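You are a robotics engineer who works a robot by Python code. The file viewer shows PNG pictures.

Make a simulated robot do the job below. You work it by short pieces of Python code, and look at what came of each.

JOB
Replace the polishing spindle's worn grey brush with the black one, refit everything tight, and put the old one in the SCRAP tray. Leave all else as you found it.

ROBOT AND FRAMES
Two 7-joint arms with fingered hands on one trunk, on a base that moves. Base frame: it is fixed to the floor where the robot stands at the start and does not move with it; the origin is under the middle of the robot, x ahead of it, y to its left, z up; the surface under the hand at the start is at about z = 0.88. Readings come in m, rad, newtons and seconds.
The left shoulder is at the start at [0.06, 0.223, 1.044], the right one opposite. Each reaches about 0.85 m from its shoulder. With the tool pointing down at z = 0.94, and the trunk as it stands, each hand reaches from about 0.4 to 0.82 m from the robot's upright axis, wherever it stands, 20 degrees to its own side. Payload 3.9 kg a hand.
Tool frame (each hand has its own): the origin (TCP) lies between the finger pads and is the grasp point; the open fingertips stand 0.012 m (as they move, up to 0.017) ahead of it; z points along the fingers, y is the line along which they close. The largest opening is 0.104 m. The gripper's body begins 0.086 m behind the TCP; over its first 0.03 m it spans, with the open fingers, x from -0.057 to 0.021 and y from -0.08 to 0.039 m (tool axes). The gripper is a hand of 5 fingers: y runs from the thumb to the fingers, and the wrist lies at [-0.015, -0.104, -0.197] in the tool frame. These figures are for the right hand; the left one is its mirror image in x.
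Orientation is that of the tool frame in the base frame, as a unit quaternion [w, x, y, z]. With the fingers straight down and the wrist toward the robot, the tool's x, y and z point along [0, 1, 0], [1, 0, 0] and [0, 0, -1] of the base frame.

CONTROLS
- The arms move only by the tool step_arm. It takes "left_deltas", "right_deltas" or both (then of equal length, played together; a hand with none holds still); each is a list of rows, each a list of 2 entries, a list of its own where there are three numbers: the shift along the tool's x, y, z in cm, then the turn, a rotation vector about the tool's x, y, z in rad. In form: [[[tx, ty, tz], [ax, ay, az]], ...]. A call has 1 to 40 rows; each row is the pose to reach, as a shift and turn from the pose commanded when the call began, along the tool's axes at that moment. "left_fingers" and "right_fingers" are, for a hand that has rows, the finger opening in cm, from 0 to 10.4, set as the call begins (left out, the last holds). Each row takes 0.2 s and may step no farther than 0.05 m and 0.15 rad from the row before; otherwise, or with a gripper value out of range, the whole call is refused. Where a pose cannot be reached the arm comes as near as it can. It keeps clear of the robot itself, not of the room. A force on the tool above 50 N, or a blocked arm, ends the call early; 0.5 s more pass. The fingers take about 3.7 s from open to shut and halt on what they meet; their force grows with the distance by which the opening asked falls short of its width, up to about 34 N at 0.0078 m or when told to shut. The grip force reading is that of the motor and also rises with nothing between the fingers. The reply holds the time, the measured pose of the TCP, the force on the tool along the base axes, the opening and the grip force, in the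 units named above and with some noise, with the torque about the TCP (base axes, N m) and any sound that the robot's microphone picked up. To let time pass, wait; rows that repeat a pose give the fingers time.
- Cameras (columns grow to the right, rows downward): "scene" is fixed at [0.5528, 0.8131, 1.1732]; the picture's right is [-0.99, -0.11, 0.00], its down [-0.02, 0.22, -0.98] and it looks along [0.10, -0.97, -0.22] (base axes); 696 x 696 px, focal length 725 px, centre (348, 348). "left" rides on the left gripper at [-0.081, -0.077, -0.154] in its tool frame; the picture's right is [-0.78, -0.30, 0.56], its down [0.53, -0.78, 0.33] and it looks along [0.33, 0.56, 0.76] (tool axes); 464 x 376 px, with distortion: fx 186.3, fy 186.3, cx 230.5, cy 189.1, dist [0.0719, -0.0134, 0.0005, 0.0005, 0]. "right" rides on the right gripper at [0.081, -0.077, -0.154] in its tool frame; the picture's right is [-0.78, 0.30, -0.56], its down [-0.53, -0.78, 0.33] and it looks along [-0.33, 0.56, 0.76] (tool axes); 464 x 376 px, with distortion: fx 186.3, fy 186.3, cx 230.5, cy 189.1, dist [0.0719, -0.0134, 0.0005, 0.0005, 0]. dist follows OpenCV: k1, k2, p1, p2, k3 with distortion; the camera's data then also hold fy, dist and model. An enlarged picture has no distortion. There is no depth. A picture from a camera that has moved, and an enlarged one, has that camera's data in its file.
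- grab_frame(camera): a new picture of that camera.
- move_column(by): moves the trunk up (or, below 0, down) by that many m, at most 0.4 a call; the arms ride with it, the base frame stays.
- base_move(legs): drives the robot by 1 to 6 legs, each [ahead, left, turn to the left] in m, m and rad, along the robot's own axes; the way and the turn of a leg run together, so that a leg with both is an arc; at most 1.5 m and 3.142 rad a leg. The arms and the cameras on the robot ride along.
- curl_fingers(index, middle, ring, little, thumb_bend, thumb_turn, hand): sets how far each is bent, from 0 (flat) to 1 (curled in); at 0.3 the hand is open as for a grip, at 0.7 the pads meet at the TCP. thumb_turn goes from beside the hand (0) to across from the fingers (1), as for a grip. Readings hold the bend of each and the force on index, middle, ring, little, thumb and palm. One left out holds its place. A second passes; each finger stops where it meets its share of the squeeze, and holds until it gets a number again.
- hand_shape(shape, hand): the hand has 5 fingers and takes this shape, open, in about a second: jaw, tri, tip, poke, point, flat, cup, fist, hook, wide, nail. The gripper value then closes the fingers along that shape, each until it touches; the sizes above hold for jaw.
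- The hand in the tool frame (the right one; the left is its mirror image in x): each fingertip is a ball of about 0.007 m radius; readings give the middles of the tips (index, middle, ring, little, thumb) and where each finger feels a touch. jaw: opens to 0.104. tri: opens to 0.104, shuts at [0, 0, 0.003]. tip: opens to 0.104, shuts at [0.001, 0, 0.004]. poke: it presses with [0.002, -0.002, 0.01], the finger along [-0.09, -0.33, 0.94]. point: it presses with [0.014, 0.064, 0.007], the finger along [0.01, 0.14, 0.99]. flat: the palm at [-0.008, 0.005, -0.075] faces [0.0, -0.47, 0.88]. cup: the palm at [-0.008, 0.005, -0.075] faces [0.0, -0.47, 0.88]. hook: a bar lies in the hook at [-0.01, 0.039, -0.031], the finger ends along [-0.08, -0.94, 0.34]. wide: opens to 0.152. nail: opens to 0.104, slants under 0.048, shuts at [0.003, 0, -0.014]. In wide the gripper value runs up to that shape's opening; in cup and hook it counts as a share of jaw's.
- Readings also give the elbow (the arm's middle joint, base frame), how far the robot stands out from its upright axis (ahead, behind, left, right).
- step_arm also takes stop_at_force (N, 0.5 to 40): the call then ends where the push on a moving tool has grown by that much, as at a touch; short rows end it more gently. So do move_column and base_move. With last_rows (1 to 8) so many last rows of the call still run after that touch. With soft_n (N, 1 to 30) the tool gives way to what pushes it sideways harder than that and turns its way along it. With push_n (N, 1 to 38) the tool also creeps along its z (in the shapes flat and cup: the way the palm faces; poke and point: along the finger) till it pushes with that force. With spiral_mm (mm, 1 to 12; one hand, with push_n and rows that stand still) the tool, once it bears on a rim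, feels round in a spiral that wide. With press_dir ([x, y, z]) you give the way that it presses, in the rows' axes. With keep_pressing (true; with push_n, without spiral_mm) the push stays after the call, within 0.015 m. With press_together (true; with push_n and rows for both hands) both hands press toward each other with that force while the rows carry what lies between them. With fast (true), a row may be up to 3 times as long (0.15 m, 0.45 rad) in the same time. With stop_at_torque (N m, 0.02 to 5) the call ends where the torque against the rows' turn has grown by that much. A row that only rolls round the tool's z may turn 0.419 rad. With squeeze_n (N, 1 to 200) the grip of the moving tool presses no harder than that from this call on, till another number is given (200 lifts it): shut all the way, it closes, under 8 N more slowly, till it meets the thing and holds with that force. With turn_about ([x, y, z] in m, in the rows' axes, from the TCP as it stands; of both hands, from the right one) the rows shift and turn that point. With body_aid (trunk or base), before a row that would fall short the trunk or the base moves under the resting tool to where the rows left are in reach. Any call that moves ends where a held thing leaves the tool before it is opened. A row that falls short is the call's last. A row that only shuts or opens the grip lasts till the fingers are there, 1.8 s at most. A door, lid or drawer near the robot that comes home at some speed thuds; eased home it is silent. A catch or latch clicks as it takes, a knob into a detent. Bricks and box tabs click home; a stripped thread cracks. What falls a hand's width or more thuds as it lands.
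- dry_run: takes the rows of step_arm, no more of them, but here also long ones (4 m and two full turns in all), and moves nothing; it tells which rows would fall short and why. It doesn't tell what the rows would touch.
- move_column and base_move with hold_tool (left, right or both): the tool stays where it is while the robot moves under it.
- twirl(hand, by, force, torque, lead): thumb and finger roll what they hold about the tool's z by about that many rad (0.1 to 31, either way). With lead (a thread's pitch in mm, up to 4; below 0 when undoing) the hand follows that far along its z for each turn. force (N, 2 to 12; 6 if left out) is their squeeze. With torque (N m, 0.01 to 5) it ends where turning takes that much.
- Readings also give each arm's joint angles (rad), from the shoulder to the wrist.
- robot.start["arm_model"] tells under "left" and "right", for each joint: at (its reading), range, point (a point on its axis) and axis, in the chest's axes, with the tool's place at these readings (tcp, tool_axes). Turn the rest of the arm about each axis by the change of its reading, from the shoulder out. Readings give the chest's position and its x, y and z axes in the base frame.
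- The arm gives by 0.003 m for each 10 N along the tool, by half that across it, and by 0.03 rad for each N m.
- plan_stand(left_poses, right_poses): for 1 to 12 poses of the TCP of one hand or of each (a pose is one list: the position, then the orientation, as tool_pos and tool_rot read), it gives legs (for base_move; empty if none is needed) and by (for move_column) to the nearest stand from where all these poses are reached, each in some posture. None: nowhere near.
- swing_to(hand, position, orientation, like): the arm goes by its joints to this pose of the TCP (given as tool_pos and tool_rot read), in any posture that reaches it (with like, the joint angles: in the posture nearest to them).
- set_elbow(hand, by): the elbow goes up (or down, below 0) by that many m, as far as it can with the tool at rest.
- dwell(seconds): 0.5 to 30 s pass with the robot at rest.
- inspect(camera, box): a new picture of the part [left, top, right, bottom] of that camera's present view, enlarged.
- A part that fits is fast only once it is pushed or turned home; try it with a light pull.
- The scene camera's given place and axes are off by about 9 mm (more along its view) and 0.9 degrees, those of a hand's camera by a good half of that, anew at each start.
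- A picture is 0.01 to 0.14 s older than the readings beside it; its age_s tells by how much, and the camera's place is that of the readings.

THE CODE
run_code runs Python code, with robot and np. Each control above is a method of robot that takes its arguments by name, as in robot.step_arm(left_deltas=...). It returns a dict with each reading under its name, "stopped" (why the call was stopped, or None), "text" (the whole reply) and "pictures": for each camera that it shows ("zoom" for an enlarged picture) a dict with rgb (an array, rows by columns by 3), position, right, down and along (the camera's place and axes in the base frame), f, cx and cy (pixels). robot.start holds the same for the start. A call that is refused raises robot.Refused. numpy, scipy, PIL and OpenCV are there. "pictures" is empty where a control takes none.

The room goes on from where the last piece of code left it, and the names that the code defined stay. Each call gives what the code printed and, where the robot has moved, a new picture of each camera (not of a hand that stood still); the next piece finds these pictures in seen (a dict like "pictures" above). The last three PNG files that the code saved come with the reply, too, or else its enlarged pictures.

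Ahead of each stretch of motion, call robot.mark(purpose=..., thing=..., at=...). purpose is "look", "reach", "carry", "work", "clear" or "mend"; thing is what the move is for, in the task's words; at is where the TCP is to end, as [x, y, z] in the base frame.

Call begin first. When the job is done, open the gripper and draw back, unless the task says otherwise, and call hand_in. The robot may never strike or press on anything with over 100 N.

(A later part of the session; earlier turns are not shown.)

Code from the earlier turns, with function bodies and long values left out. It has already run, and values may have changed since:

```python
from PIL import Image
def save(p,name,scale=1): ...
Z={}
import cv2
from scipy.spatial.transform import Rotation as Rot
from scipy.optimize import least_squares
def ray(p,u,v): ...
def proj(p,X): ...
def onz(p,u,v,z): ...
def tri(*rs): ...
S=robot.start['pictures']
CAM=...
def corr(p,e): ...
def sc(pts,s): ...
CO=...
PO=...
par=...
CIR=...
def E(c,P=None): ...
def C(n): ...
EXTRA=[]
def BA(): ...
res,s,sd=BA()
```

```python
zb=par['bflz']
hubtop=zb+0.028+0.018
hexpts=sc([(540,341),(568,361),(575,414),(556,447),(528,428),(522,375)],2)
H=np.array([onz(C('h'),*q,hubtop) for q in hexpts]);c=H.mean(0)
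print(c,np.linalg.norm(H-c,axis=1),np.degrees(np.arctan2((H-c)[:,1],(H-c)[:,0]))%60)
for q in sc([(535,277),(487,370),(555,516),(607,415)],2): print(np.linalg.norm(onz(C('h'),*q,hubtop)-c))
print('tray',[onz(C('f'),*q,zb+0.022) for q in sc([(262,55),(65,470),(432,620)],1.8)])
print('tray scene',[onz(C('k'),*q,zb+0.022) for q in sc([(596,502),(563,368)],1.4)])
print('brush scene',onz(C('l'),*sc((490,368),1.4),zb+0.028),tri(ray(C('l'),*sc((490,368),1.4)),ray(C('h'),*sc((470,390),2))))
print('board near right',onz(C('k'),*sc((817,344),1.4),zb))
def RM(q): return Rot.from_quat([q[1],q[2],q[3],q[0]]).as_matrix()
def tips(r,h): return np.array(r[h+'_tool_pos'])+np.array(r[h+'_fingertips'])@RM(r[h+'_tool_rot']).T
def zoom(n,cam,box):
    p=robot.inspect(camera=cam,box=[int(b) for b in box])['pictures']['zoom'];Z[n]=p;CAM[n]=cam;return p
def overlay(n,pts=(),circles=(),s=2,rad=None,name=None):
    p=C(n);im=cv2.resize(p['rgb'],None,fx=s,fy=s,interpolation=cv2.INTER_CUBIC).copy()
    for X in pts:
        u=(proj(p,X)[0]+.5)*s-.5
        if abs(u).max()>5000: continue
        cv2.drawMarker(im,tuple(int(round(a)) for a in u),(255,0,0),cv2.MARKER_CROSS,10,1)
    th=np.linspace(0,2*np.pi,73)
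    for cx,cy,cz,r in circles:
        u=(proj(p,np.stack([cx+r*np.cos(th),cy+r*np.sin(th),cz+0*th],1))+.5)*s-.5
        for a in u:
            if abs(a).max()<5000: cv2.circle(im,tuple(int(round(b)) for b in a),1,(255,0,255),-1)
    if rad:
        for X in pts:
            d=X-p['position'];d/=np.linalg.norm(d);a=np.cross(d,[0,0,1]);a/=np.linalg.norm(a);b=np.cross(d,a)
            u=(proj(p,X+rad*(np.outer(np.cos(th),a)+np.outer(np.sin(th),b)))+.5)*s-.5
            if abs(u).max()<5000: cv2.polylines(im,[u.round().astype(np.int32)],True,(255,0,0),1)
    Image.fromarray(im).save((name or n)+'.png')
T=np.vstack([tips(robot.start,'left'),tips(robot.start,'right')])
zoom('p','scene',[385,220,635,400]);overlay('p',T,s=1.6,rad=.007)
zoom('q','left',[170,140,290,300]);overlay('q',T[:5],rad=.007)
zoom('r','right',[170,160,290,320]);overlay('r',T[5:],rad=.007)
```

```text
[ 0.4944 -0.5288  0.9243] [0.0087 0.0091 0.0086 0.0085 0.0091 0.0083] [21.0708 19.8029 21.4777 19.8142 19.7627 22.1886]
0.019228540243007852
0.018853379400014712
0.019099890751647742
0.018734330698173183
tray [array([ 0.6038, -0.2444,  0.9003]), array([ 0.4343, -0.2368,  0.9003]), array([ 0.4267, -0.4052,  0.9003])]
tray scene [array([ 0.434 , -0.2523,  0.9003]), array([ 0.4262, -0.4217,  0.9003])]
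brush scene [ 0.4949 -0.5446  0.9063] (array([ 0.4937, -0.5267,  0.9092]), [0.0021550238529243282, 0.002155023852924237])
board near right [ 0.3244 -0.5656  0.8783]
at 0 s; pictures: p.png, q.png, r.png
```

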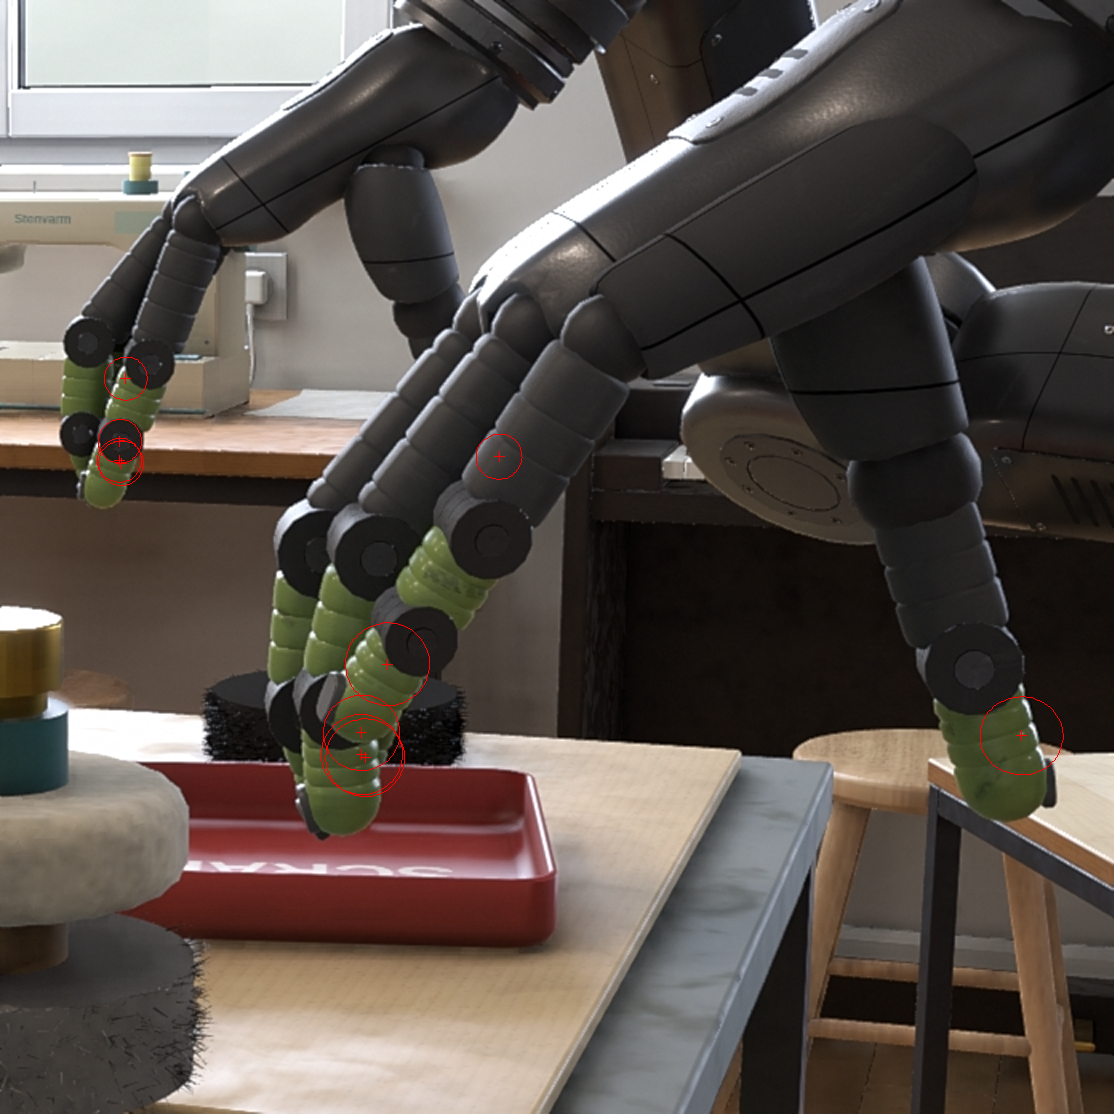

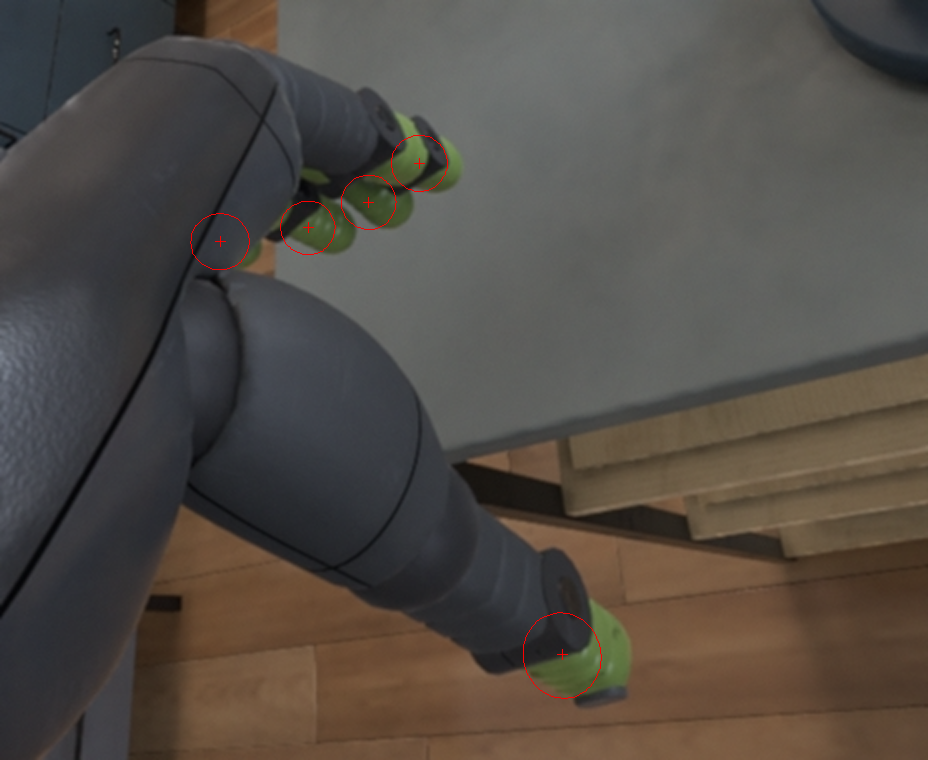

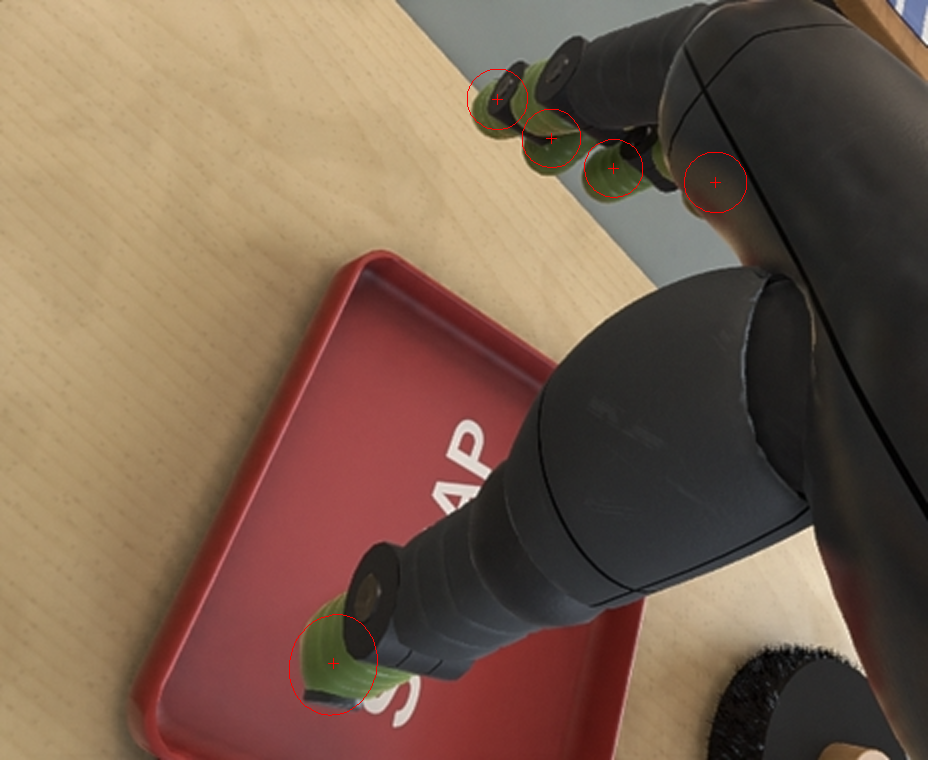

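```python
KO=[('p',T[4],sc((1001,783),1.6)),('p',T[2],sc((345,798),1.6)),('p',T[3],sc((371,707),1.6)),('p',T[5],sc((104,487),1.6)),
('q',T[0],sc((438,168),2)),('q',T[1],sc((390,203),2)),('q',T[2],sc((330,228),2)),('q',T[4],sc((595,662),2)),
('r',T[5],sc((499,113),2)),('r',T[6],sc((549,149),2)),('r',T[7],sc((609,177),2)),('r',T[9],sc((340,675),2))]
def kres(P):
    out=[]
    for n,X,q in KO:
        p=corr(Z[n],E(CAM[n],P));d=(X-p['position'])@p['along']
        out+=list((proj(p,X)[0]-q)*d/p['f']/0.0012)
    return np.array(out)
EXTRA.append(kres)
res,s,sd=BA();print(np.round(kres(par)*1.2,1))
for k in par: print(k,round(par[k],4),round(sd[k],4))
zb=par['bflz']
hubtop=zb+0.028+0.018
H=np.array([onz(C('h'),*q,hubtop) for q in hexpts]);c=H.mean(0)
print(c,np.linalg.norm(H-c,axis=1),np.degrees(np.arctan2((H-c)[:,1],(H-c)[:,0]))%60)
print('tray',[onz(C('f'),*q,zb+0.024) for q in sc([(262,55),(65,470),(432,620)],1.8)])
print('tray scene',[onz(C('k'),*q,zb+0.024) for q in sc([(596,502),(563,368)],1.4)])
```

```text
[ 1.4 -1.   0.3 -0.1  0.2  0.2  1.2  0.1  0.2 -0.3 -0.3  0.6 -0.3  0.6
 -1.6 -3.  -0.2  0.2  0.4  0.5  0.4  0.7  0.2 -3. ]
sx 0.6003 0.0007
sy 0.0332 0.0007
z_captop 1.0441 0.0006
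r_cap 0.0178 0.0001
z_tealtop 1.0227 0.0007
z_tealbot 1.0045 0.0007
r_hub 0.0189 0.0001
z_greytop 0.961 0.0008
z_greybot 0.9332 0.0008
r_grey 0.0499 0.0002
z_basebot 0.8823 0.001
r_base 0.0672 0.0003
scene0 0.0002 0.0019
scene1 -0.0061 0.0018
scene2 0.0128 0.0026
scene3 0.016 0.0025
scene4 -0.0015 0.0026
scene5 0.0113 0.0017
left0 -0.0058 0.0008
left1 0.003 0.0007
left2 -0.0114 0.001
left3 -0.0077 0.0025
left4 0.0101 0.0027
left5 -0.0007 0.0024
right0 0.0015 0.001
right1 -0.0045 0.0009
right2 0.0004 0.001
right3 0.0009 0.0033
right4 0.0031 0.0039
right5 0.0041 0.0027
signkx 0.7583 0.0021
signky -0.0876 0.0013
signkz 0.8924 0.0019
signx 0.7543 0.0015
signy -0.0962 0.0013
signz 0.8848 0.0014
signcx 0.8033 0.0015
signcy -0.0315 0.0011
signcz 0.9417 0.0012
signlx 0.8678 0.0018
signly 0.3058 0.0018
signlz 0.886 0.0015
bflx 0.7484 0.0014
bfly -0.1222 0.0013
bflz 0.8883 0.0012
bnlx 0.4625 0.0008
bnly -0.044 0.0013
bnlz 0.8882 0.0012
[ 0.4923 -0.5177  0.9343] [0.0085 0.0089 0.0084 0.0083 0.0089 0.0082] [21.187  20.0442 21.5096 19.9417 20.0057 22.2186]
tray [array([ 0.5989, -0.2373,  0.9123]), array([ 0.4328, -0.2302,  0.9123]), array([ 0.4256, -0.395 ,  0.9123])]
tray scene [array([ 0.4322, -0.2378,  0.9123]), array([ 0.424 , -0.4047,  0.9123])]
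at 0 s; pictures: none, as the robot has not moved
```

```python
from scipy.spatial.transform import Slerp
R0=np.array([[0,1,0],[1,0,0],[0,0,-1.]])
def RY(deg): return Rot.from_euler('z',deg,degrees=True).as_matrix()@R0
def Q(R):
    q=Rot.from_matrix(R).as_quat();return [q[3],q[0],q[1],q[2]]
last=dict(robot.start)
def pose(h): return np.array(last[h+'_tool_pos']),RM(last[h+'_tool_rot'])
def yaw(R): return np.degrees(np.arctan2(R[1,1],R[0,1]))
def torows(h,poses,base=None):
    p0,Ra=base or pose(h)
    return [[[float(a) for a in Ra.T@(np.array(p)-p0)*100],[float(a) for a in Rot.from_matrix(Ra.T@R).as_rotvec()]] for p,R in poses]
def dry(h,poses):
    r=robot.dry_run(**{h+'_deltas':torows(h,poses)});return r['text']
SX,SY=0.6005,0.033
for y in [0,-30,-60,-90]:
    print('L',y,dry('left',[([SX,SY,1.08],RY(y)),([SX,SY,1.035],RY(y)),([SX,SY,1.01],RY(y)),([SX,SY,1.11],RY(y))]))
for y in [0,30,60,90]:
    print('R',y,dry('right',[([SX,SY,1.10],RY(y)),([SX,SY,0.97],RY(y))]))
for y in [-60,-30,0,30]:
    print('RB',y,dry('right',[([.492,-.518,1.0],RY(y)),([.492,-.518,0.927],RY(y))]))
```

```text
L 0 every row is in reach
left fingertips at the last pose, as now bent (base frame): [[0.657, 0.027, 1.109], [0.658, 0.044, 1.108], [0.659, 0.061, 1.112], [0.656, 0.076, 1.131], [0.54, 0.033, 1.109]]
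L -30 every row is in reach
left fingertips at the last pose, as now bent (base frame): [[0.647, -0.001, 1.109], [0.656, 0.013, 1.108], [0.665, 0.028, 1.112], [0.67, 0.042, 1.131], [0.548, 0.063, 1.109]]
L -60 every row is in reach
left fingertips at the last pose, as now bent (base frame): [[0.623, -0.02, 1.109], [0.638, -0.012, 1.108], [0.654, -0.005, 1.112], [0.665, 0.005, 1.131], [0.57, 0.084, 1.109]]
L -90 every row is in reach
left fingertips at the last pose, as now bent (base frame): [[0.593, -0.025, 1.108], [0.61, -0.026, 1.108], [0.627, -0.027, 1.112], [0.642, -0.024, 1.131], [0.599, 0.092, 1.109]]
R 0 every row is in reach
right fingertips at the last pose, as now bent (base frame): [[0.658, 0.039, 0.968], [0.659, 0.022, 0.967], [0.659, 0.005, 0.971], [0.657, -0.01, 0.99], [0.541, 0.033, 0.969]]
R 30 every row is in reach
right fingertips at the last pose, as now bent (base frame): [[0.648, 0.067, 0.968], [0.657, 0.053, 0.967], [0.666, 0.038, 0.971], [0.671, 0.024, 0.99], [0.549, 0.004, 0.969]]
R 60 right hand would fall short: row 1, 2 (row 1: joint 7 at its end (1 is at the shoulder); short by 0.055 m and 0.227 rad; another posture of the arm reaches the last pose; with body_aid the robot looks for a place from which the rows are in reach)
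right fingertips at the last pose, as now bent (base frame): [[0.624, 0.086, 0.968], [0.639, 0.079, 0.967], [0.654, 0.07, 0.971], [0.666, 0.061, 0.99], [0.571, -0.018, 0.969]]
R 90 right hand would fall short: row 1, 2 (row 1: joint 7 at its end (1 is at the shoulder); short by 0.126 m and 0.75 rad; another posture of the arm reaches the last pose; with body_aid the robot looks for a place from which the rows are in reach)
right fingertips at the last pose, as now bent (base frame): [[0.594, 0.091, 0.968], [0.611, 0.092, 0.967], [0.628, 0.092, 0.971], [0.643, 0.09, 0.99], [0.6, -0.026, 0.969]]
RB -60 every row is in reach
right fingertips at the last pose, as now bent (base frame): [[0.526, -0.565, 0.925], [0.512, -0.574, 0.924], [0.497, -0.583, 0.928], [0.483, -0.589, 0.947], [0.463, -0.467, 0.926]]
RB -30 every row is in reach
right fingertips at the last pose, as now bent (base frame): [[0.545, -0.542, 0.925], [0.538, -0.557, 0.924], [0.529, -0.572, 0.928], [0.52, -0.584, 0.947], [0.441, -0.488, 0.926]]
RB 0 every row is in reach
right fingertips at the last pose, as now bent (base frame): [[0.55, -0.512, 0.925], [0.551, -0.529, 0.924], [0.551, -0.546, 0.928], [0.549, -0.561, 0.947], [0.433, -0.518, 0.925]]
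RB 30 right hand would fall short: row 1, 2 (row 1: joint 7 at its end (1 is at the shoulder); short by 0.131 m and 0.227 rad; another posture of the arm reaches the last pose; with body_aid the robot looks for a place from which the rows are in reach)
right fingertips at the last pose, as now bent (base frame): [[0.539, -0.484, 0.925], [0.549, -0.498, 0.924], [0.557, -0.513, 0.928], [0.563, -0.527, 0.947], [0.441, -0.547, 0.926]]
at 0 s; pictures: scene
```

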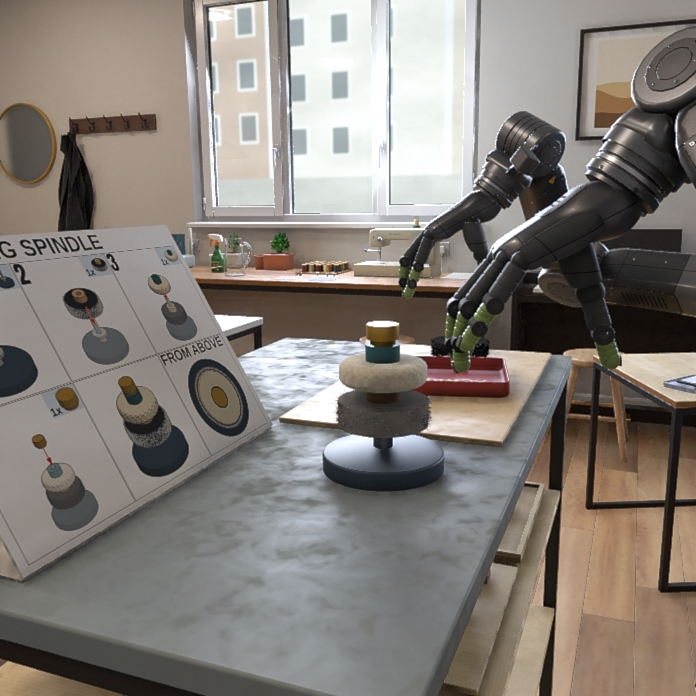

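```python
from scipy.ndimage import gaussian_filter1d
def upd(r):
    global last
    last.update({k:v for k,v in r.items() if k!='pictures'});return r
def show(r,h):
    p,R=pose(h)
    print('t',r.get('t'),'stop',r.get('stopped'),'pos',p,'yaw %.1f'%yaw(R),'zaxis',R[:,2],'F',r.get(h+'_contact_force'),'M',r.get(h+'_moment'),'open',r.get(h+'_opening'),'ff',r.get(h+'_finger forces'))
def path(h,wps,R1=None,step=0.03,rstep=0.11,rnd=0.012,rspan=(0,1),nmin=3):
    p0,Ra=pose(h);R1=Ra if R1 is None else R1
    P=np.vstack([p0]+[np.array(w,float) for w in wps])
    s=np.r_[0,np.cumsum(np.linalg.norm(np.diff(P,axis=0),axis=1))];L=max(s[-1],1e-6)
    u=np.linspace(0,L,600);D=np.stack([np.interp(u,s,P[:,i]) for i in range(3)],1)
    if len(wps)>1 and rnd>0:
        Dp=np.vstack([2*D[0]-D[:0:-1],D,2*D[-1]-D[-2::-1]])
        D=gaussian_filter1d(Dp,rnd/L*600,axis=0)[599:1199]
    ang=Rot.from_matrix(Ra.T@R1).magnitude();sl=Slerp([0,1],Rot.from_matrix([Ra,R1]))
    for n in range(nmin,41):
        t=np.linspace(0,1,400);a=min(0.5,3./n);v=np.minimum(1,np.minimum(t,1-t)/a+0.05);cs=np.cumsum(v);cs=(cs-cs[0])/(cs[-1]-cs[0])
        f=np.interp(np.arange(n+1)/n,t,cs)
        g=np.clip((f-rspan[0])/(rspan[1]-rspan[0]),0,1)
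        if np.diff(f).max()*L<=step and np.diff(g).max()*ang<=rstep: break
    return [(np.array([np.interp(a*L,u,D[:,i]) for i in range(3)]),sl(b).as_matrix()) for a,b in zip(f[1:],g[1:])]
def run(h,poses,fingers=None,**kw):
    a={h+'_deltas':torows(h,poses)}
    if fingers is not None: a[h+'_fingers']=fingers
    r=upd(robot.step_arm(**a,**kw));show(r,h);return r
V=np.array([onz(C('o'),*q,par['z_captop']) for q in CO[6][2]]);V-=V.mean(0)
va=np.degrees(np.angle(np.exp(12j*np.arctan2(V[:,1],V[:,0])).mean()))/12
print('vertex angle',va)
YL=min([va+15+30*k for k in range(-4,2)],key=lambda a:abs(a+40));print(YL)
robot.mark(purpose='reach',thing='brass cap nut of the spindle',at=[SX,SY,1.04])
r=upd(robot.hand_shape(shape='tip',hand='left'));print(r['text'])
r=run('left',path('left',[[0.52,0.14,1.085],[SX-0.01,SY+0.015,1.085],[SX,SY,1.07]],RY(YL)),fingers=5.6)
print(r['text'])
```

```text
vertex angle 11.600186992014018
-33.39981300798598
t: 0.9
left_tool_pos: [0.4655, 0.2172, 1.0495]
left_tool_rot: [-0.001, 0.707, 0.707, -0.001]
left_contact_force: [-0.9, 1.0, -0.3]
left_moment: [0.02, -0.01, 0.02]
left_opening: 0.1032
left_grasp_force: 0.1
left_shape: tip
left_bend: [0.31, 0.9, 0.92, 0.92, 0.3, 0.97]
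left_finger forces: [0.1, 0.1, 0.1, 0.1, 0.1, 0.0]
left_fingertips: [[-0.001, 0.0584, 0.0031], [0.0092, -0.0042, -0.044], [0.0251, -0.0083, -0.0501], [0.0357, -0.0101, -0.0552], [0.0, -0.0583, 0.0012]]
left_joint angles: [1.698, 0.806, -0.745, 2.049, 1.258, -2.012, 0.976]
left_elbow: [0.2949, 0.447, 1.0447]
right_tool_pos: [0.5203, -0.2141, 1.0474]
right_tool_rot: [-0.001, 0.707, 0.707, -0.001]
right_contact_force: [0.3, 0.0, 0.4]
right_moment: [-0.04, -0.03, 0.0]
right_opening: 0.1037
right_grasp_force: 0.1
right_shape: jaw
right_bend: [0.3, 0.3, 0.3, 0.3, 0.3, 0.97]
right_finger forces: [0.0, 0.0, 0.0, 0.1, 0.0, 0.1]
right_fingertips: [[0.0062, 0.0578, 0.0027], [-0.0113, 0.0587, 0.0039], [-0.028, 0.059, -0.0002], [-0.0433, 0.0575, -0.019], [0.0002, -0.0593, 0.0015]]
right_joint angles: [1.74, 0.763, -0.862, 1.866, -1.963, 1.894, -2.271]
right_elbow: [0.3103, -0.4385, 1.0548]
trunk travel left (down, up): [-0.169, 0.223]
robot x, y, heading: [-0.0008, 0.0014, 0.005]
stands out: [0.597, 0.426, 0.529, 0.518]
chest position: [0.0244, -0.0003, 1.0497]
chest axes: [[0.984, 0.0, -0.1779], [0.0, 1.0, 0.0], [0.1779, 0.0, 0.984]]
t 4.2 stop None pos [0.5998 0.0333 1.0713] yaw -33.5 zaxis [ 0.0035  0.0019 -1.    ] F [0.1, 0.3, -0.1] M [0.01, -0.01, 0.02] open 0.056 ff [0.0, 0.0, 0.0, 0.0, 0.0, 0.1]
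t: 4.2
left_tool_pos: [0.5998, 0.0333, 1.0713]
left_tool_rot: [0.0, 0.881, 0.473, 0.002]
left_contact_force: [0.1, 0.3, -0.1]
left_moment: [0.01, -0.01, 0.02]
left_opening: 0.056
left_grasp_force: 0.1
left_shape: tip
left_bend: [0.48, 0.93, 0.95, 0.96, 0.48, 1.0]
left_finger forces: [0.0, 0.0, 0.0, 0.0, 0.0, 0.1]
left_fingertips: [[-0.0005, 0.0347, 0.0042], [0.0093, -0.0038, -0.0468], [0.0246, -0.0073, -0.0553], [0.0364, -0.0079, -0.0605], [0.0004, -0.036, 0.0025]]
left_joint angles: [1.916, 0.326, -1.072, 1.311, 1.326, -1.546, 0.37]
left_elbow: [0.3685, 0.3113, 1.1093]
right_tool_pos: [0.521, -0.2139, 1.0478]
right_tool_rot: [-0.001, 0.707, 0.707, -0.001]
right_contact_force: [-0.2, 1.2, 0.5]
right_moment: [-0.06, -0.02, -0.02]
right_opening: 0.1037
right_grasp_force: 0.1
right_shape: jaw
right_bend: [0.3, 0.3, 0.3, 0.3, 0.3, 0.97]
right_finger forces: [0.0, 0.0, 0.1, 0.0, 0.1, 0.0]
right_fingertips: [[0.0062, 0.0578, 0.0027], [-0.0113, 0.0587, 0.0039], [-0.028, 0.059, -0.0002], [-0.0433, 0.0575, -0.019], [0.0002, -0.0593, 0.0015]]
right_joint angles: [1.74, 0.763, -0.862, 1.868, -1.963, 1.894, -2.269]
right_elbow: [0.3089, -0.4388, 1.0563]
left joints allow a turn about the tool's z of: [1.222, -1.92]
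trunk travel left (down, up): [-0.169, 0.223]
robot x, y, heading: [-0.0008, 0.0014, 0.005]
stands out: [0.653, 0.425, 0.39, 0.519]
chest position: [0.0234, -0.0016, 1.051]
chest axes: [[0.984, 0.0001, -0.1783], [0.0, 1.0, 0.0008], [0.1783, -0.0007, 0.984]]
at 4 s; pictures: scene, left
```

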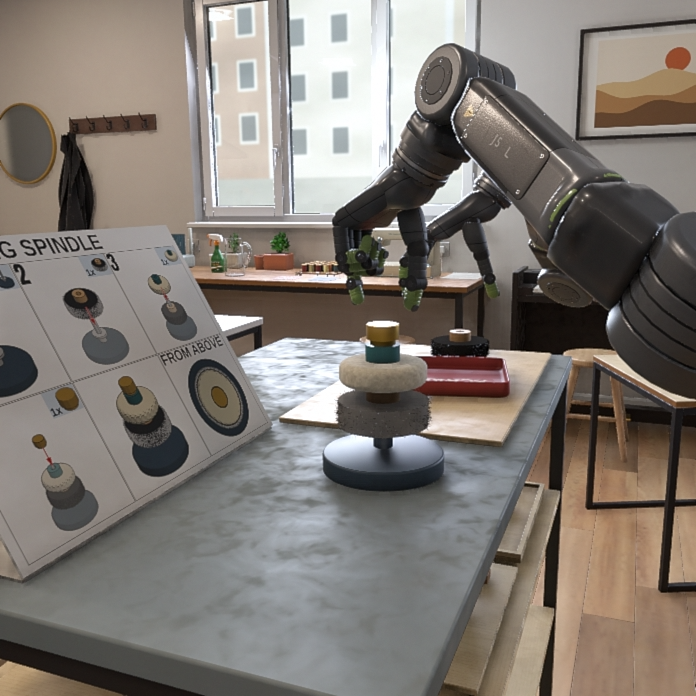

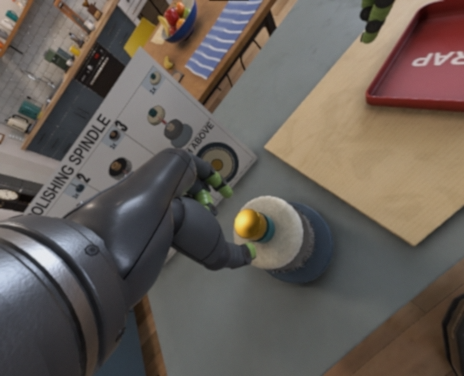

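```python
Z['L1']=seen['left'];CAM['L1']='left'
def circs(names): return [tuple(par[k] for k in CIR[n]) for n in names]
T1=tips(last,'left')
zoom('s1','scene',[325,265,445,385]);overlay('s1',T1[[0,4]],circs(['captop','tealtop']),s=1.5,rad=.007)
zoom('l1','left',[205,175,305,275]);overlay('l1',T1[[0,4]],circs(['captop','tealbot']),rad=.007)
zoom('l2','left',[235,110,435,290]);overlay('l2',[[par[n+a] for a in 'xyz'] for n in ['bfl','bnl','sign','signk']],circs(['basebot']))
```

```text
at 4 s; pictures: s1.png, l1.png, l2.png
```

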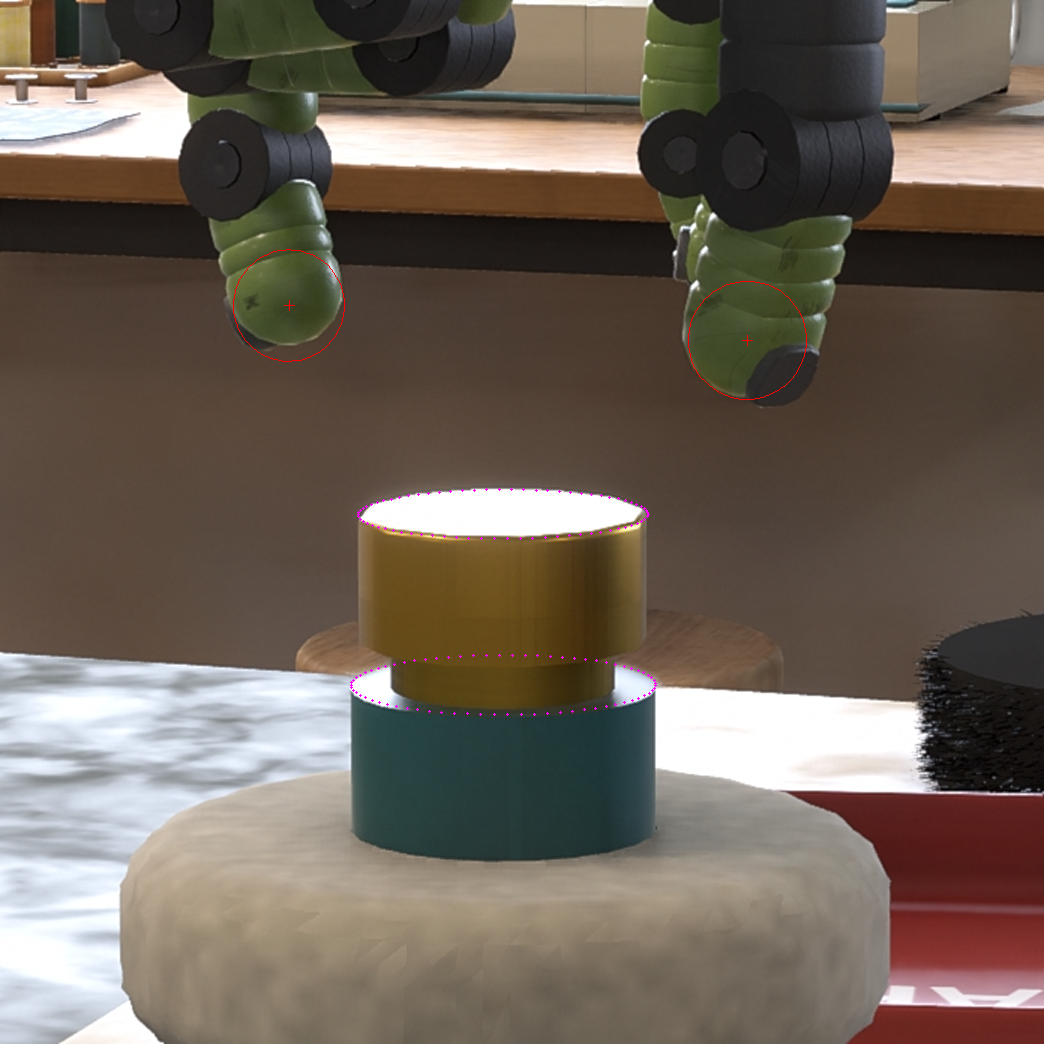

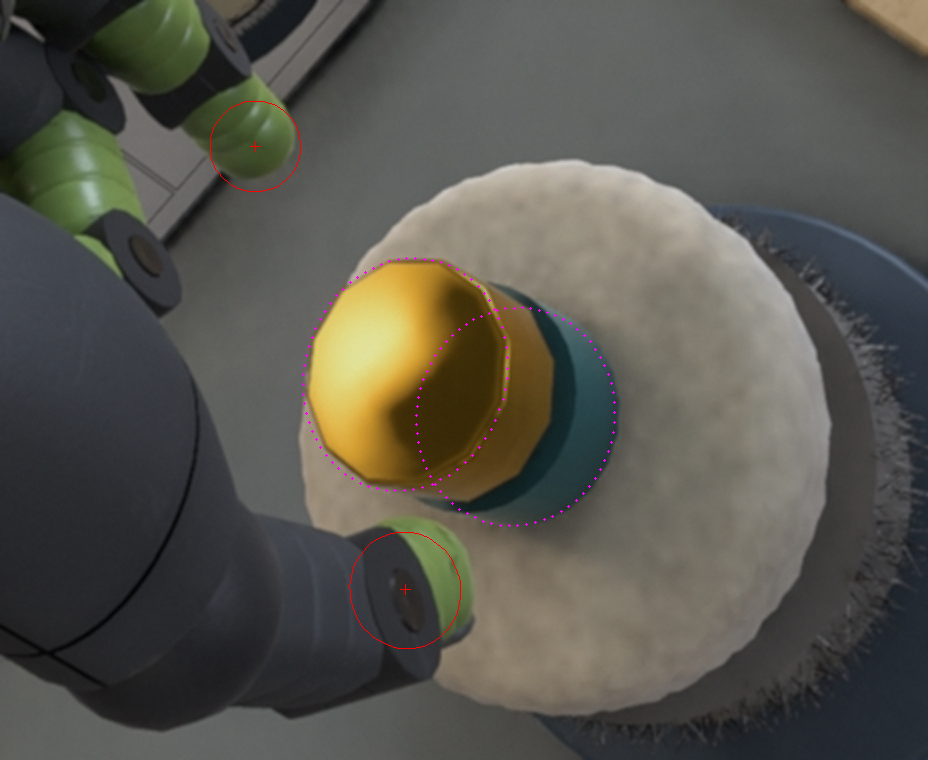

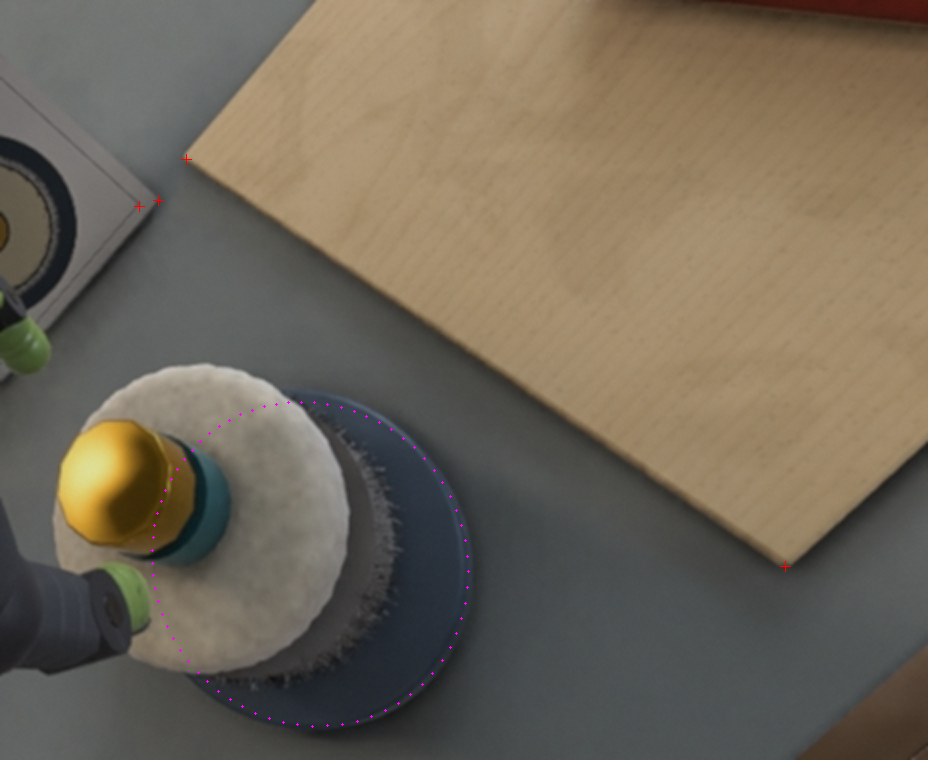

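```python
r=run('left',path('left',[[SX,SY,1.0395]],RY(YL),step=0.015))
zoom('s2','scene',[322,305,446,445])
robot.mark(purpose='work',thing='unscrew the brass cap nut',at=[SX,SY,1.0405])
r=upd(robot.twirl(hand='left',by=-2.0,force=10,lead=-1.5));print(r['text'])
zoom('s3','scene',[322,305,446,445])
Image.fromarray(np.hstack([Z['s2']['rgb'],Z['s3']['rgb']])).save('cmp.png')
zoom('l3','left',[190,160,290,260]);overlay('l3',[],circs(['captop']))
```

```text
t 5.4 stop None pos [0.6009 0.0323 1.0399] yaw -33.5 zaxis [ 0.0035  0.0019 -1.    ] F [0.4, 0.3, 0.7] M [0.03, -0.01, 0.01] open 0.056 ff [0.0, 0.0, 0.0, 0.0, 0.0, 0.0]
t: 21.2
left_tool_pos: [0.6014, 0.0336, 1.0397]
left_tool_rot: [-0.001, 0.57, 0.822, 0.0]
left_contact_force: [-1.0, 0.2, 0.5]
left_mean force: [0.24, -0.08, -0.18]
left_moment: [-0.03, -0.02, 0.02]
left_opening: 0.039
left_grasp_force: 0.1
left_shape: tip
left_bend: [0.54, 0.94, 0.96, 0.97, 0.55, 1.0]
left_finger forces: [0.0, 0.0, 0.0, 0.0, 0.0, 0.1]
left_fingertips: [[-0.0006, 0.0274, 0.0042], [0.0076, -0.0039, -0.0484], [0.0254, -0.0073, -0.0562], [0.0366, -0.0077, -0.062], [0.0005, -0.0279, 0.003]]
left_joint angles: [2.068, 0.213, -1.412, 1.332, 1.169, -1.778, 1.372]
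left_elbow: [0.3646, 0.2713, 1.1471]
right_tool_pos: [0.5211, -0.2141, 1.0477]
right_tool_rot: [-0.001, 0.707, 0.707, 0.0]
right_contact_force: [0.2, -0.4, 0.4]
right_mean force: [0.2, 0.15, 0.09]
right_moment: [0.01, -0.02, 0.01]
right_opening: 0.1037
right_grasp_force: 0.1
right_shape: jaw
right_bend: [0.3, 0.3, 0.3, 0.3, 0.3, 0.97]
right_finger forces: [0.0, 0.0, 0.1, 0.0, 0.0, 0.0]
right_fingertips: [[0.0062, 0.0578, 0.0027], [-0.0113, 0.0587, 0.0039], [-0.028, 0.059, -0.0002], [-0.0433, 0.0575, -0.019], [0.0002, -0.0593, 0.0015]]
right_joint angles: [1.74, 0.763, -0.862, 1.868, -1.963, 1.894, -2.269]
right_elbow: [0.3087, -0.4381, 1.0567]
trunk travel left (down, up): [-0.169, 0.223]
robot x, y, heading: [-0.0008, 0.0014, 0.005]
stands out: [0.652, 0.425, 0.342, 0.519]
chest position: [0.0234, -0.0019, 1.051]
chest axes: [[0.984, 0.0002, -0.1783], [0.0, 1.0, 0.0011], [0.1783, -0.001, 0.984]]
fingers rolled: -2.007
strokes: 3
at 21 s; pictures: scene, left, cmp.png, l3.png
```

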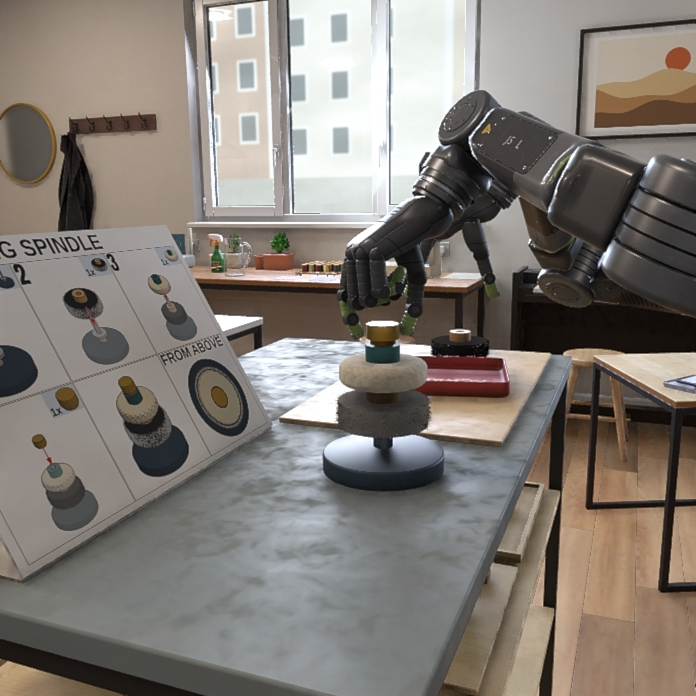

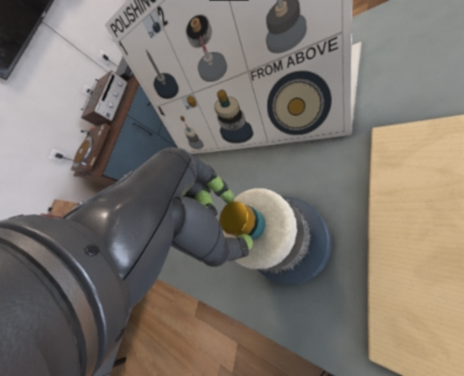

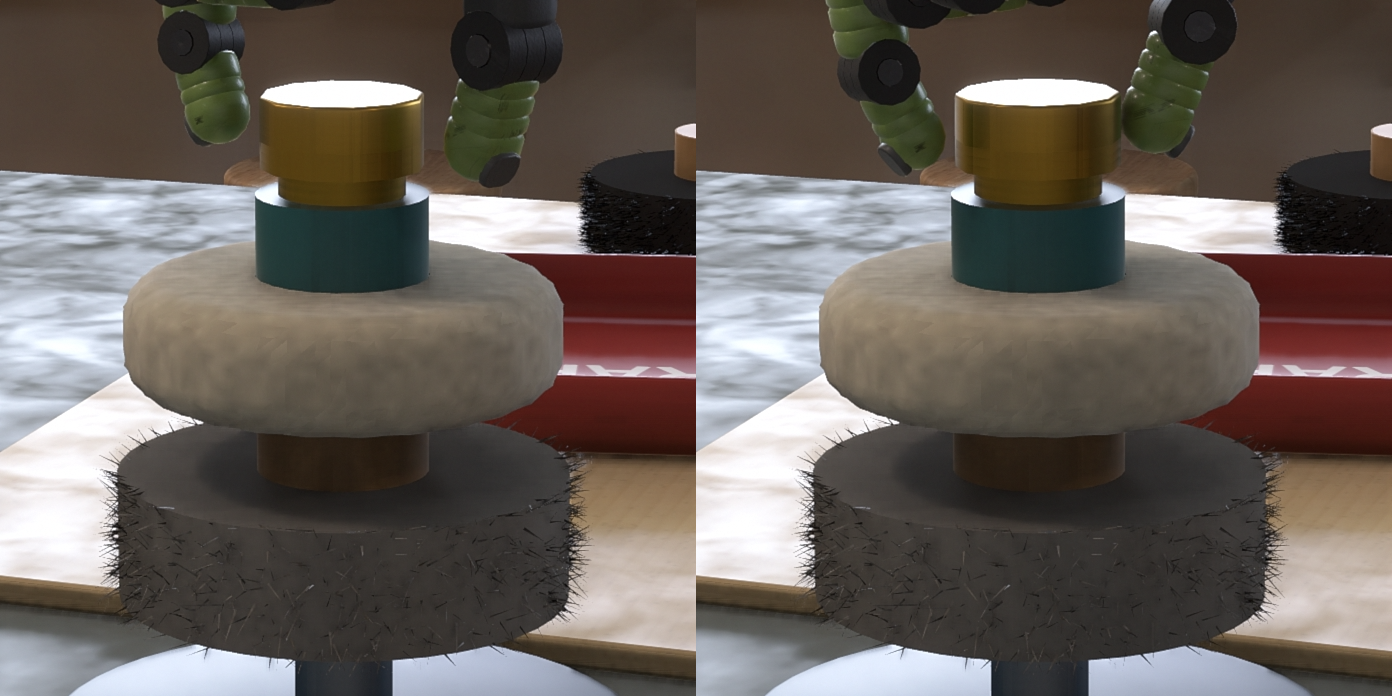

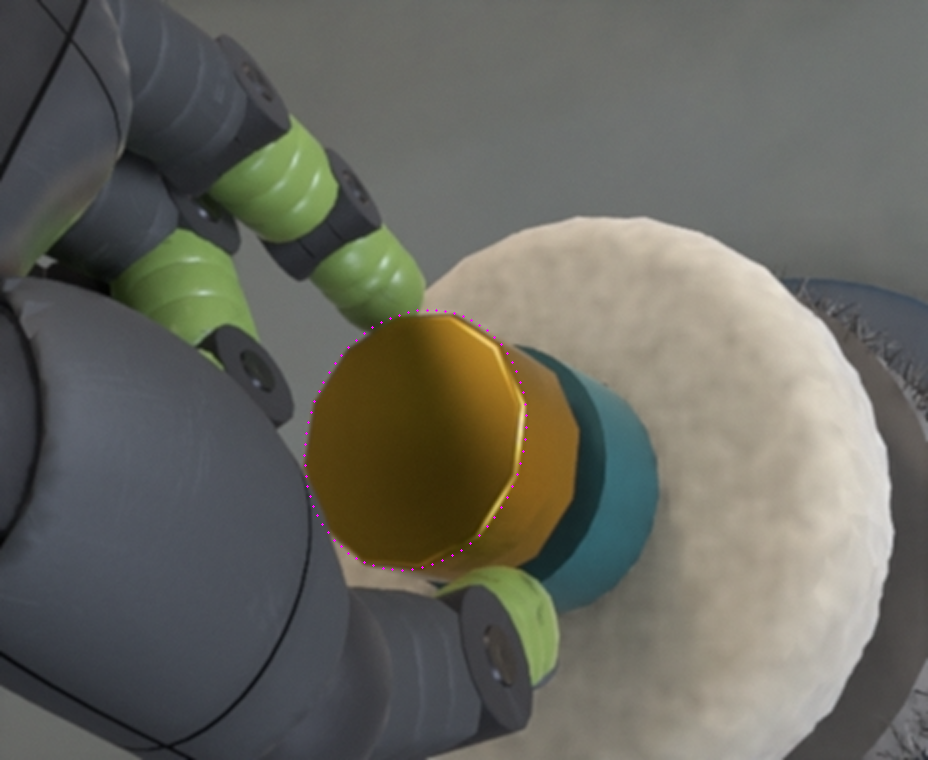

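```python
def topedge(n,c0=315,c1=370,r0=20,r1=125):
    g=Z[n]['rgb'].astype(float)[r0:r1,c0:c1,2].mean(1);d=np.diff(g)
    out=[]
    for sgn in (1,-1):
        i=(sgn*d).argmax();w=np.clip(sgn*d[i-2:i+3],0,None);out.append(r0+(np.arange(i-2,i+3)*w).sum()/w.sum())
    return np.array(out)
mmpp=0.78/Z['s2']['f']*1000
print(topedge('s2'),topedge('s3'),(topedge('s2')-topedge('s3'))*mmpp)
print(dry('left',[([SX,SY,1.04],RY(y)) for y in [0,-20,-40,-60,-80,-100,-110,-120,-130]]))
print(dry('left',[([SX,SY,1.04],RY(y)) for y in [30,40,50,60,70,80]]))
```

```text
[ 79.7487 106.341 ] [ 78.0189 104.6508] [0.3745 0.3659]
left hand would fall short: row 8, 9 (row 8: joint 4 at its end (1 is at the shoulder); short by 0.002 m and 0.105 rad; no clear posture reaches the last pose from here; it does with the base 0.1 m ahead and 0.0 to the left; it does with the tool turned by [0.052, -0.524, 0.0] rad about the base axes; with body_aid the robot looks for a place from which the rows are in reach)
left fingertips at the last pose, as now bent (base frame): [[0.582, 0.013, 1.037], [0.608, 0.032, 1.089], [0.623, 0.023, 1.097], [0.632, 0.017, 1.103], [0.617, 0.055, 1.038]]
every row is in reach
left fingertips at the last pose, as now bent (base frame): [[0.604, 0.06, 1.037], [0.591, 0.031, 1.089], [0.573, 0.031, 1.097], [0.562, 0.032, 1.103], [0.595, 0.006, 1.038]]
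at 21 s; pictures: scene
```

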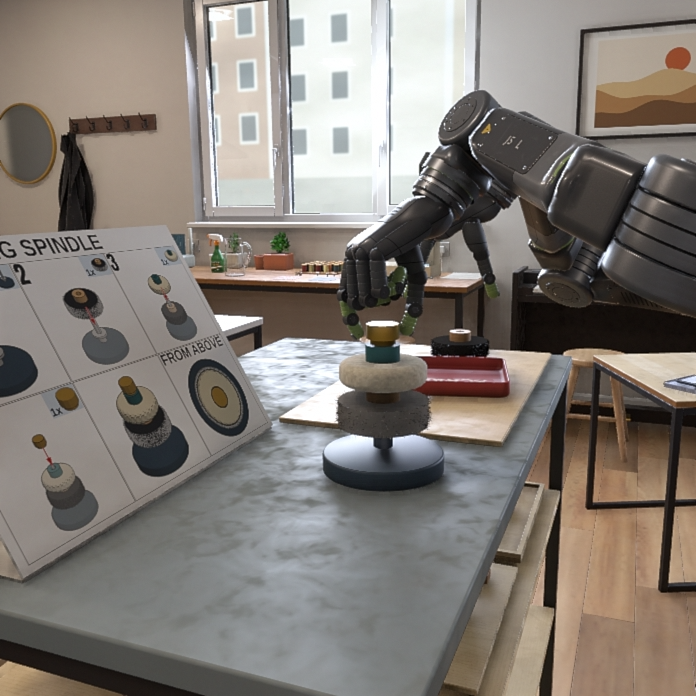

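```python
robot.mark(purpose='work',thing='unscrew the brass cap nut',at=[SX,SY,1.043])
r=run('left',path('left',[[SX+0.0003,SY,1.040]],RY(-45),rstep=0.14),fingers=4.5)
r=upd(robot.twirl(hand='left',by=-14,force=8,lead=-1.25));show(r,'left');print(r['text'][-400:])
zoom('s4','scene',[322,305,446,445]);print((topedge('s2')-topedge('s4'))*mmpp)
```

```text
t 23.9 stop None pos [0.5999 0.0337 1.0409] yaw -45.0 zaxis [ 0.  0. -1.] F [0.0, -0.2, -1.1] M [-0.01, 0.02, 0.01] open 0.0426 ff [0.0, 0.1, 0.0, 0.1, 0.1, 0.0]
t 93.0 stop None pos [0.5999 0.0348 1.0432] yaw 64.6 zaxis [ 0.0021 -0.0087 -1.    ] F [1.5, -0.1, 0.1] M [-0.02, -0.03, 0.01] open 0.0379 ff [0.1, 0.1, 0.0, 0.0, 0.0, 0.1]
joint angles: [1.742, 0.763, -0.862, 1.866, -1.963, 1.895, -2.269]
right_elbow: [0.3069, -0.4381, 1.0562]
trunk travel left (down, up): [-0.168, 0.223]
robot x, y, heading: [-0.0008, 0.0014, 0.005]
stands out: [0.638, 0.425, 0.279, 0.519]
chest position: [0.0233, -0.0006, 1.05]
chest axes: [[0.9838, 0.0003, -0.1793], [0.0, 1.0, 0.0015], [0.1793, -0.0014, 0.9838]]
fingers rolled: -11.345
strokes: 8
[2.5127 2.59  ]
at 93 s; pictures: scene, left, 050_zoom.png
```

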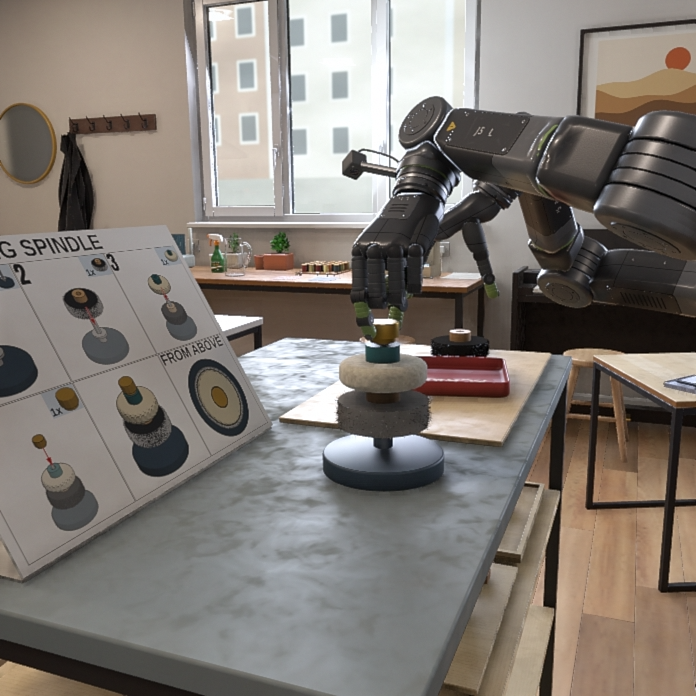

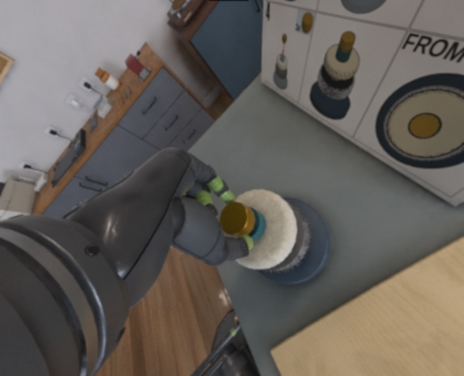

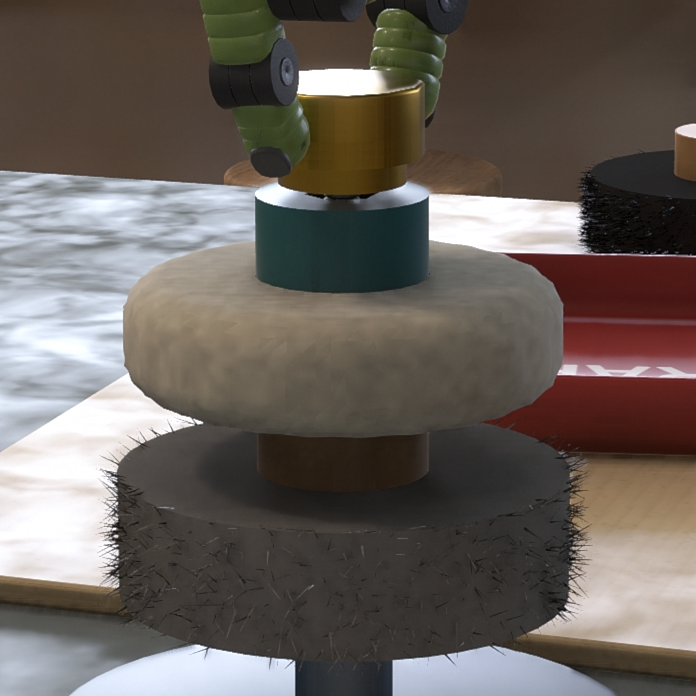

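```python
print(r['text'][:200])
robot.mark(purpose='work',thing='unscrew the brass cap nut',at=[SX,SY,1.046])
r=upd(robot.twirl(hand='left',by=-16,force=8,lead=-1.25));show(r,'left');print(r['text'][:150]);print(r['text'][-300:])
zoom('s5','scene',[322,305,446,445]);print((topedge('s2')-topedge('s5'))*mmpp)
```

```text
t: 93.0
left_tool_pos: [0.5999, 0.0348, 1.0432]
left_tool_rot: [0.002, 0.22, 0.976, -0.004]
left_contact_force: [1.5, -0.1, 0.1]
left_mean force: [-0.27, -0.16, -0.53]
left_moment: [-0.02, -0.03, 0.01
t 156.4 stop None pos [0.5988 0.0357 1.0462] yaw 64.8 zaxis [ 0.0069 -0.0056 -1.    ] F [0.2, 0.2, -0.1] M [-0.02, -0.03, 0.01] open 0.0379 ff [0.0, 0.0, 0.0, 0.0, 0.0, 0.0]
t: 156.4
left_tool_pos: [0.5988, 0.0357, 1.0462]
left_tool_rot: [0.004, 0.218, 0.976, -0.002]
left_contact_force: [0.2, 0.2, -0.1]
left_mean force: [0
.057]
trunk travel left (down, up): [-0.17, 0.221]
robot x, y, heading: [-0.0008, 0.0014, 0.005]
stands out: [0.636, 0.425, 0.279, 0.519]
chest position: [0.0225, -0.0015, 1.0517]
chest axes: [[0.9843, 0.0003, -0.1763], [0.0, 1.0, 0.0015], [0.1763, -0.0014, 0.9843]]
fingers rolled: -9.425
strokes: 7
[4.2855 4.4389]
at 156 s; pictures: scene, 053_zoom.png
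```

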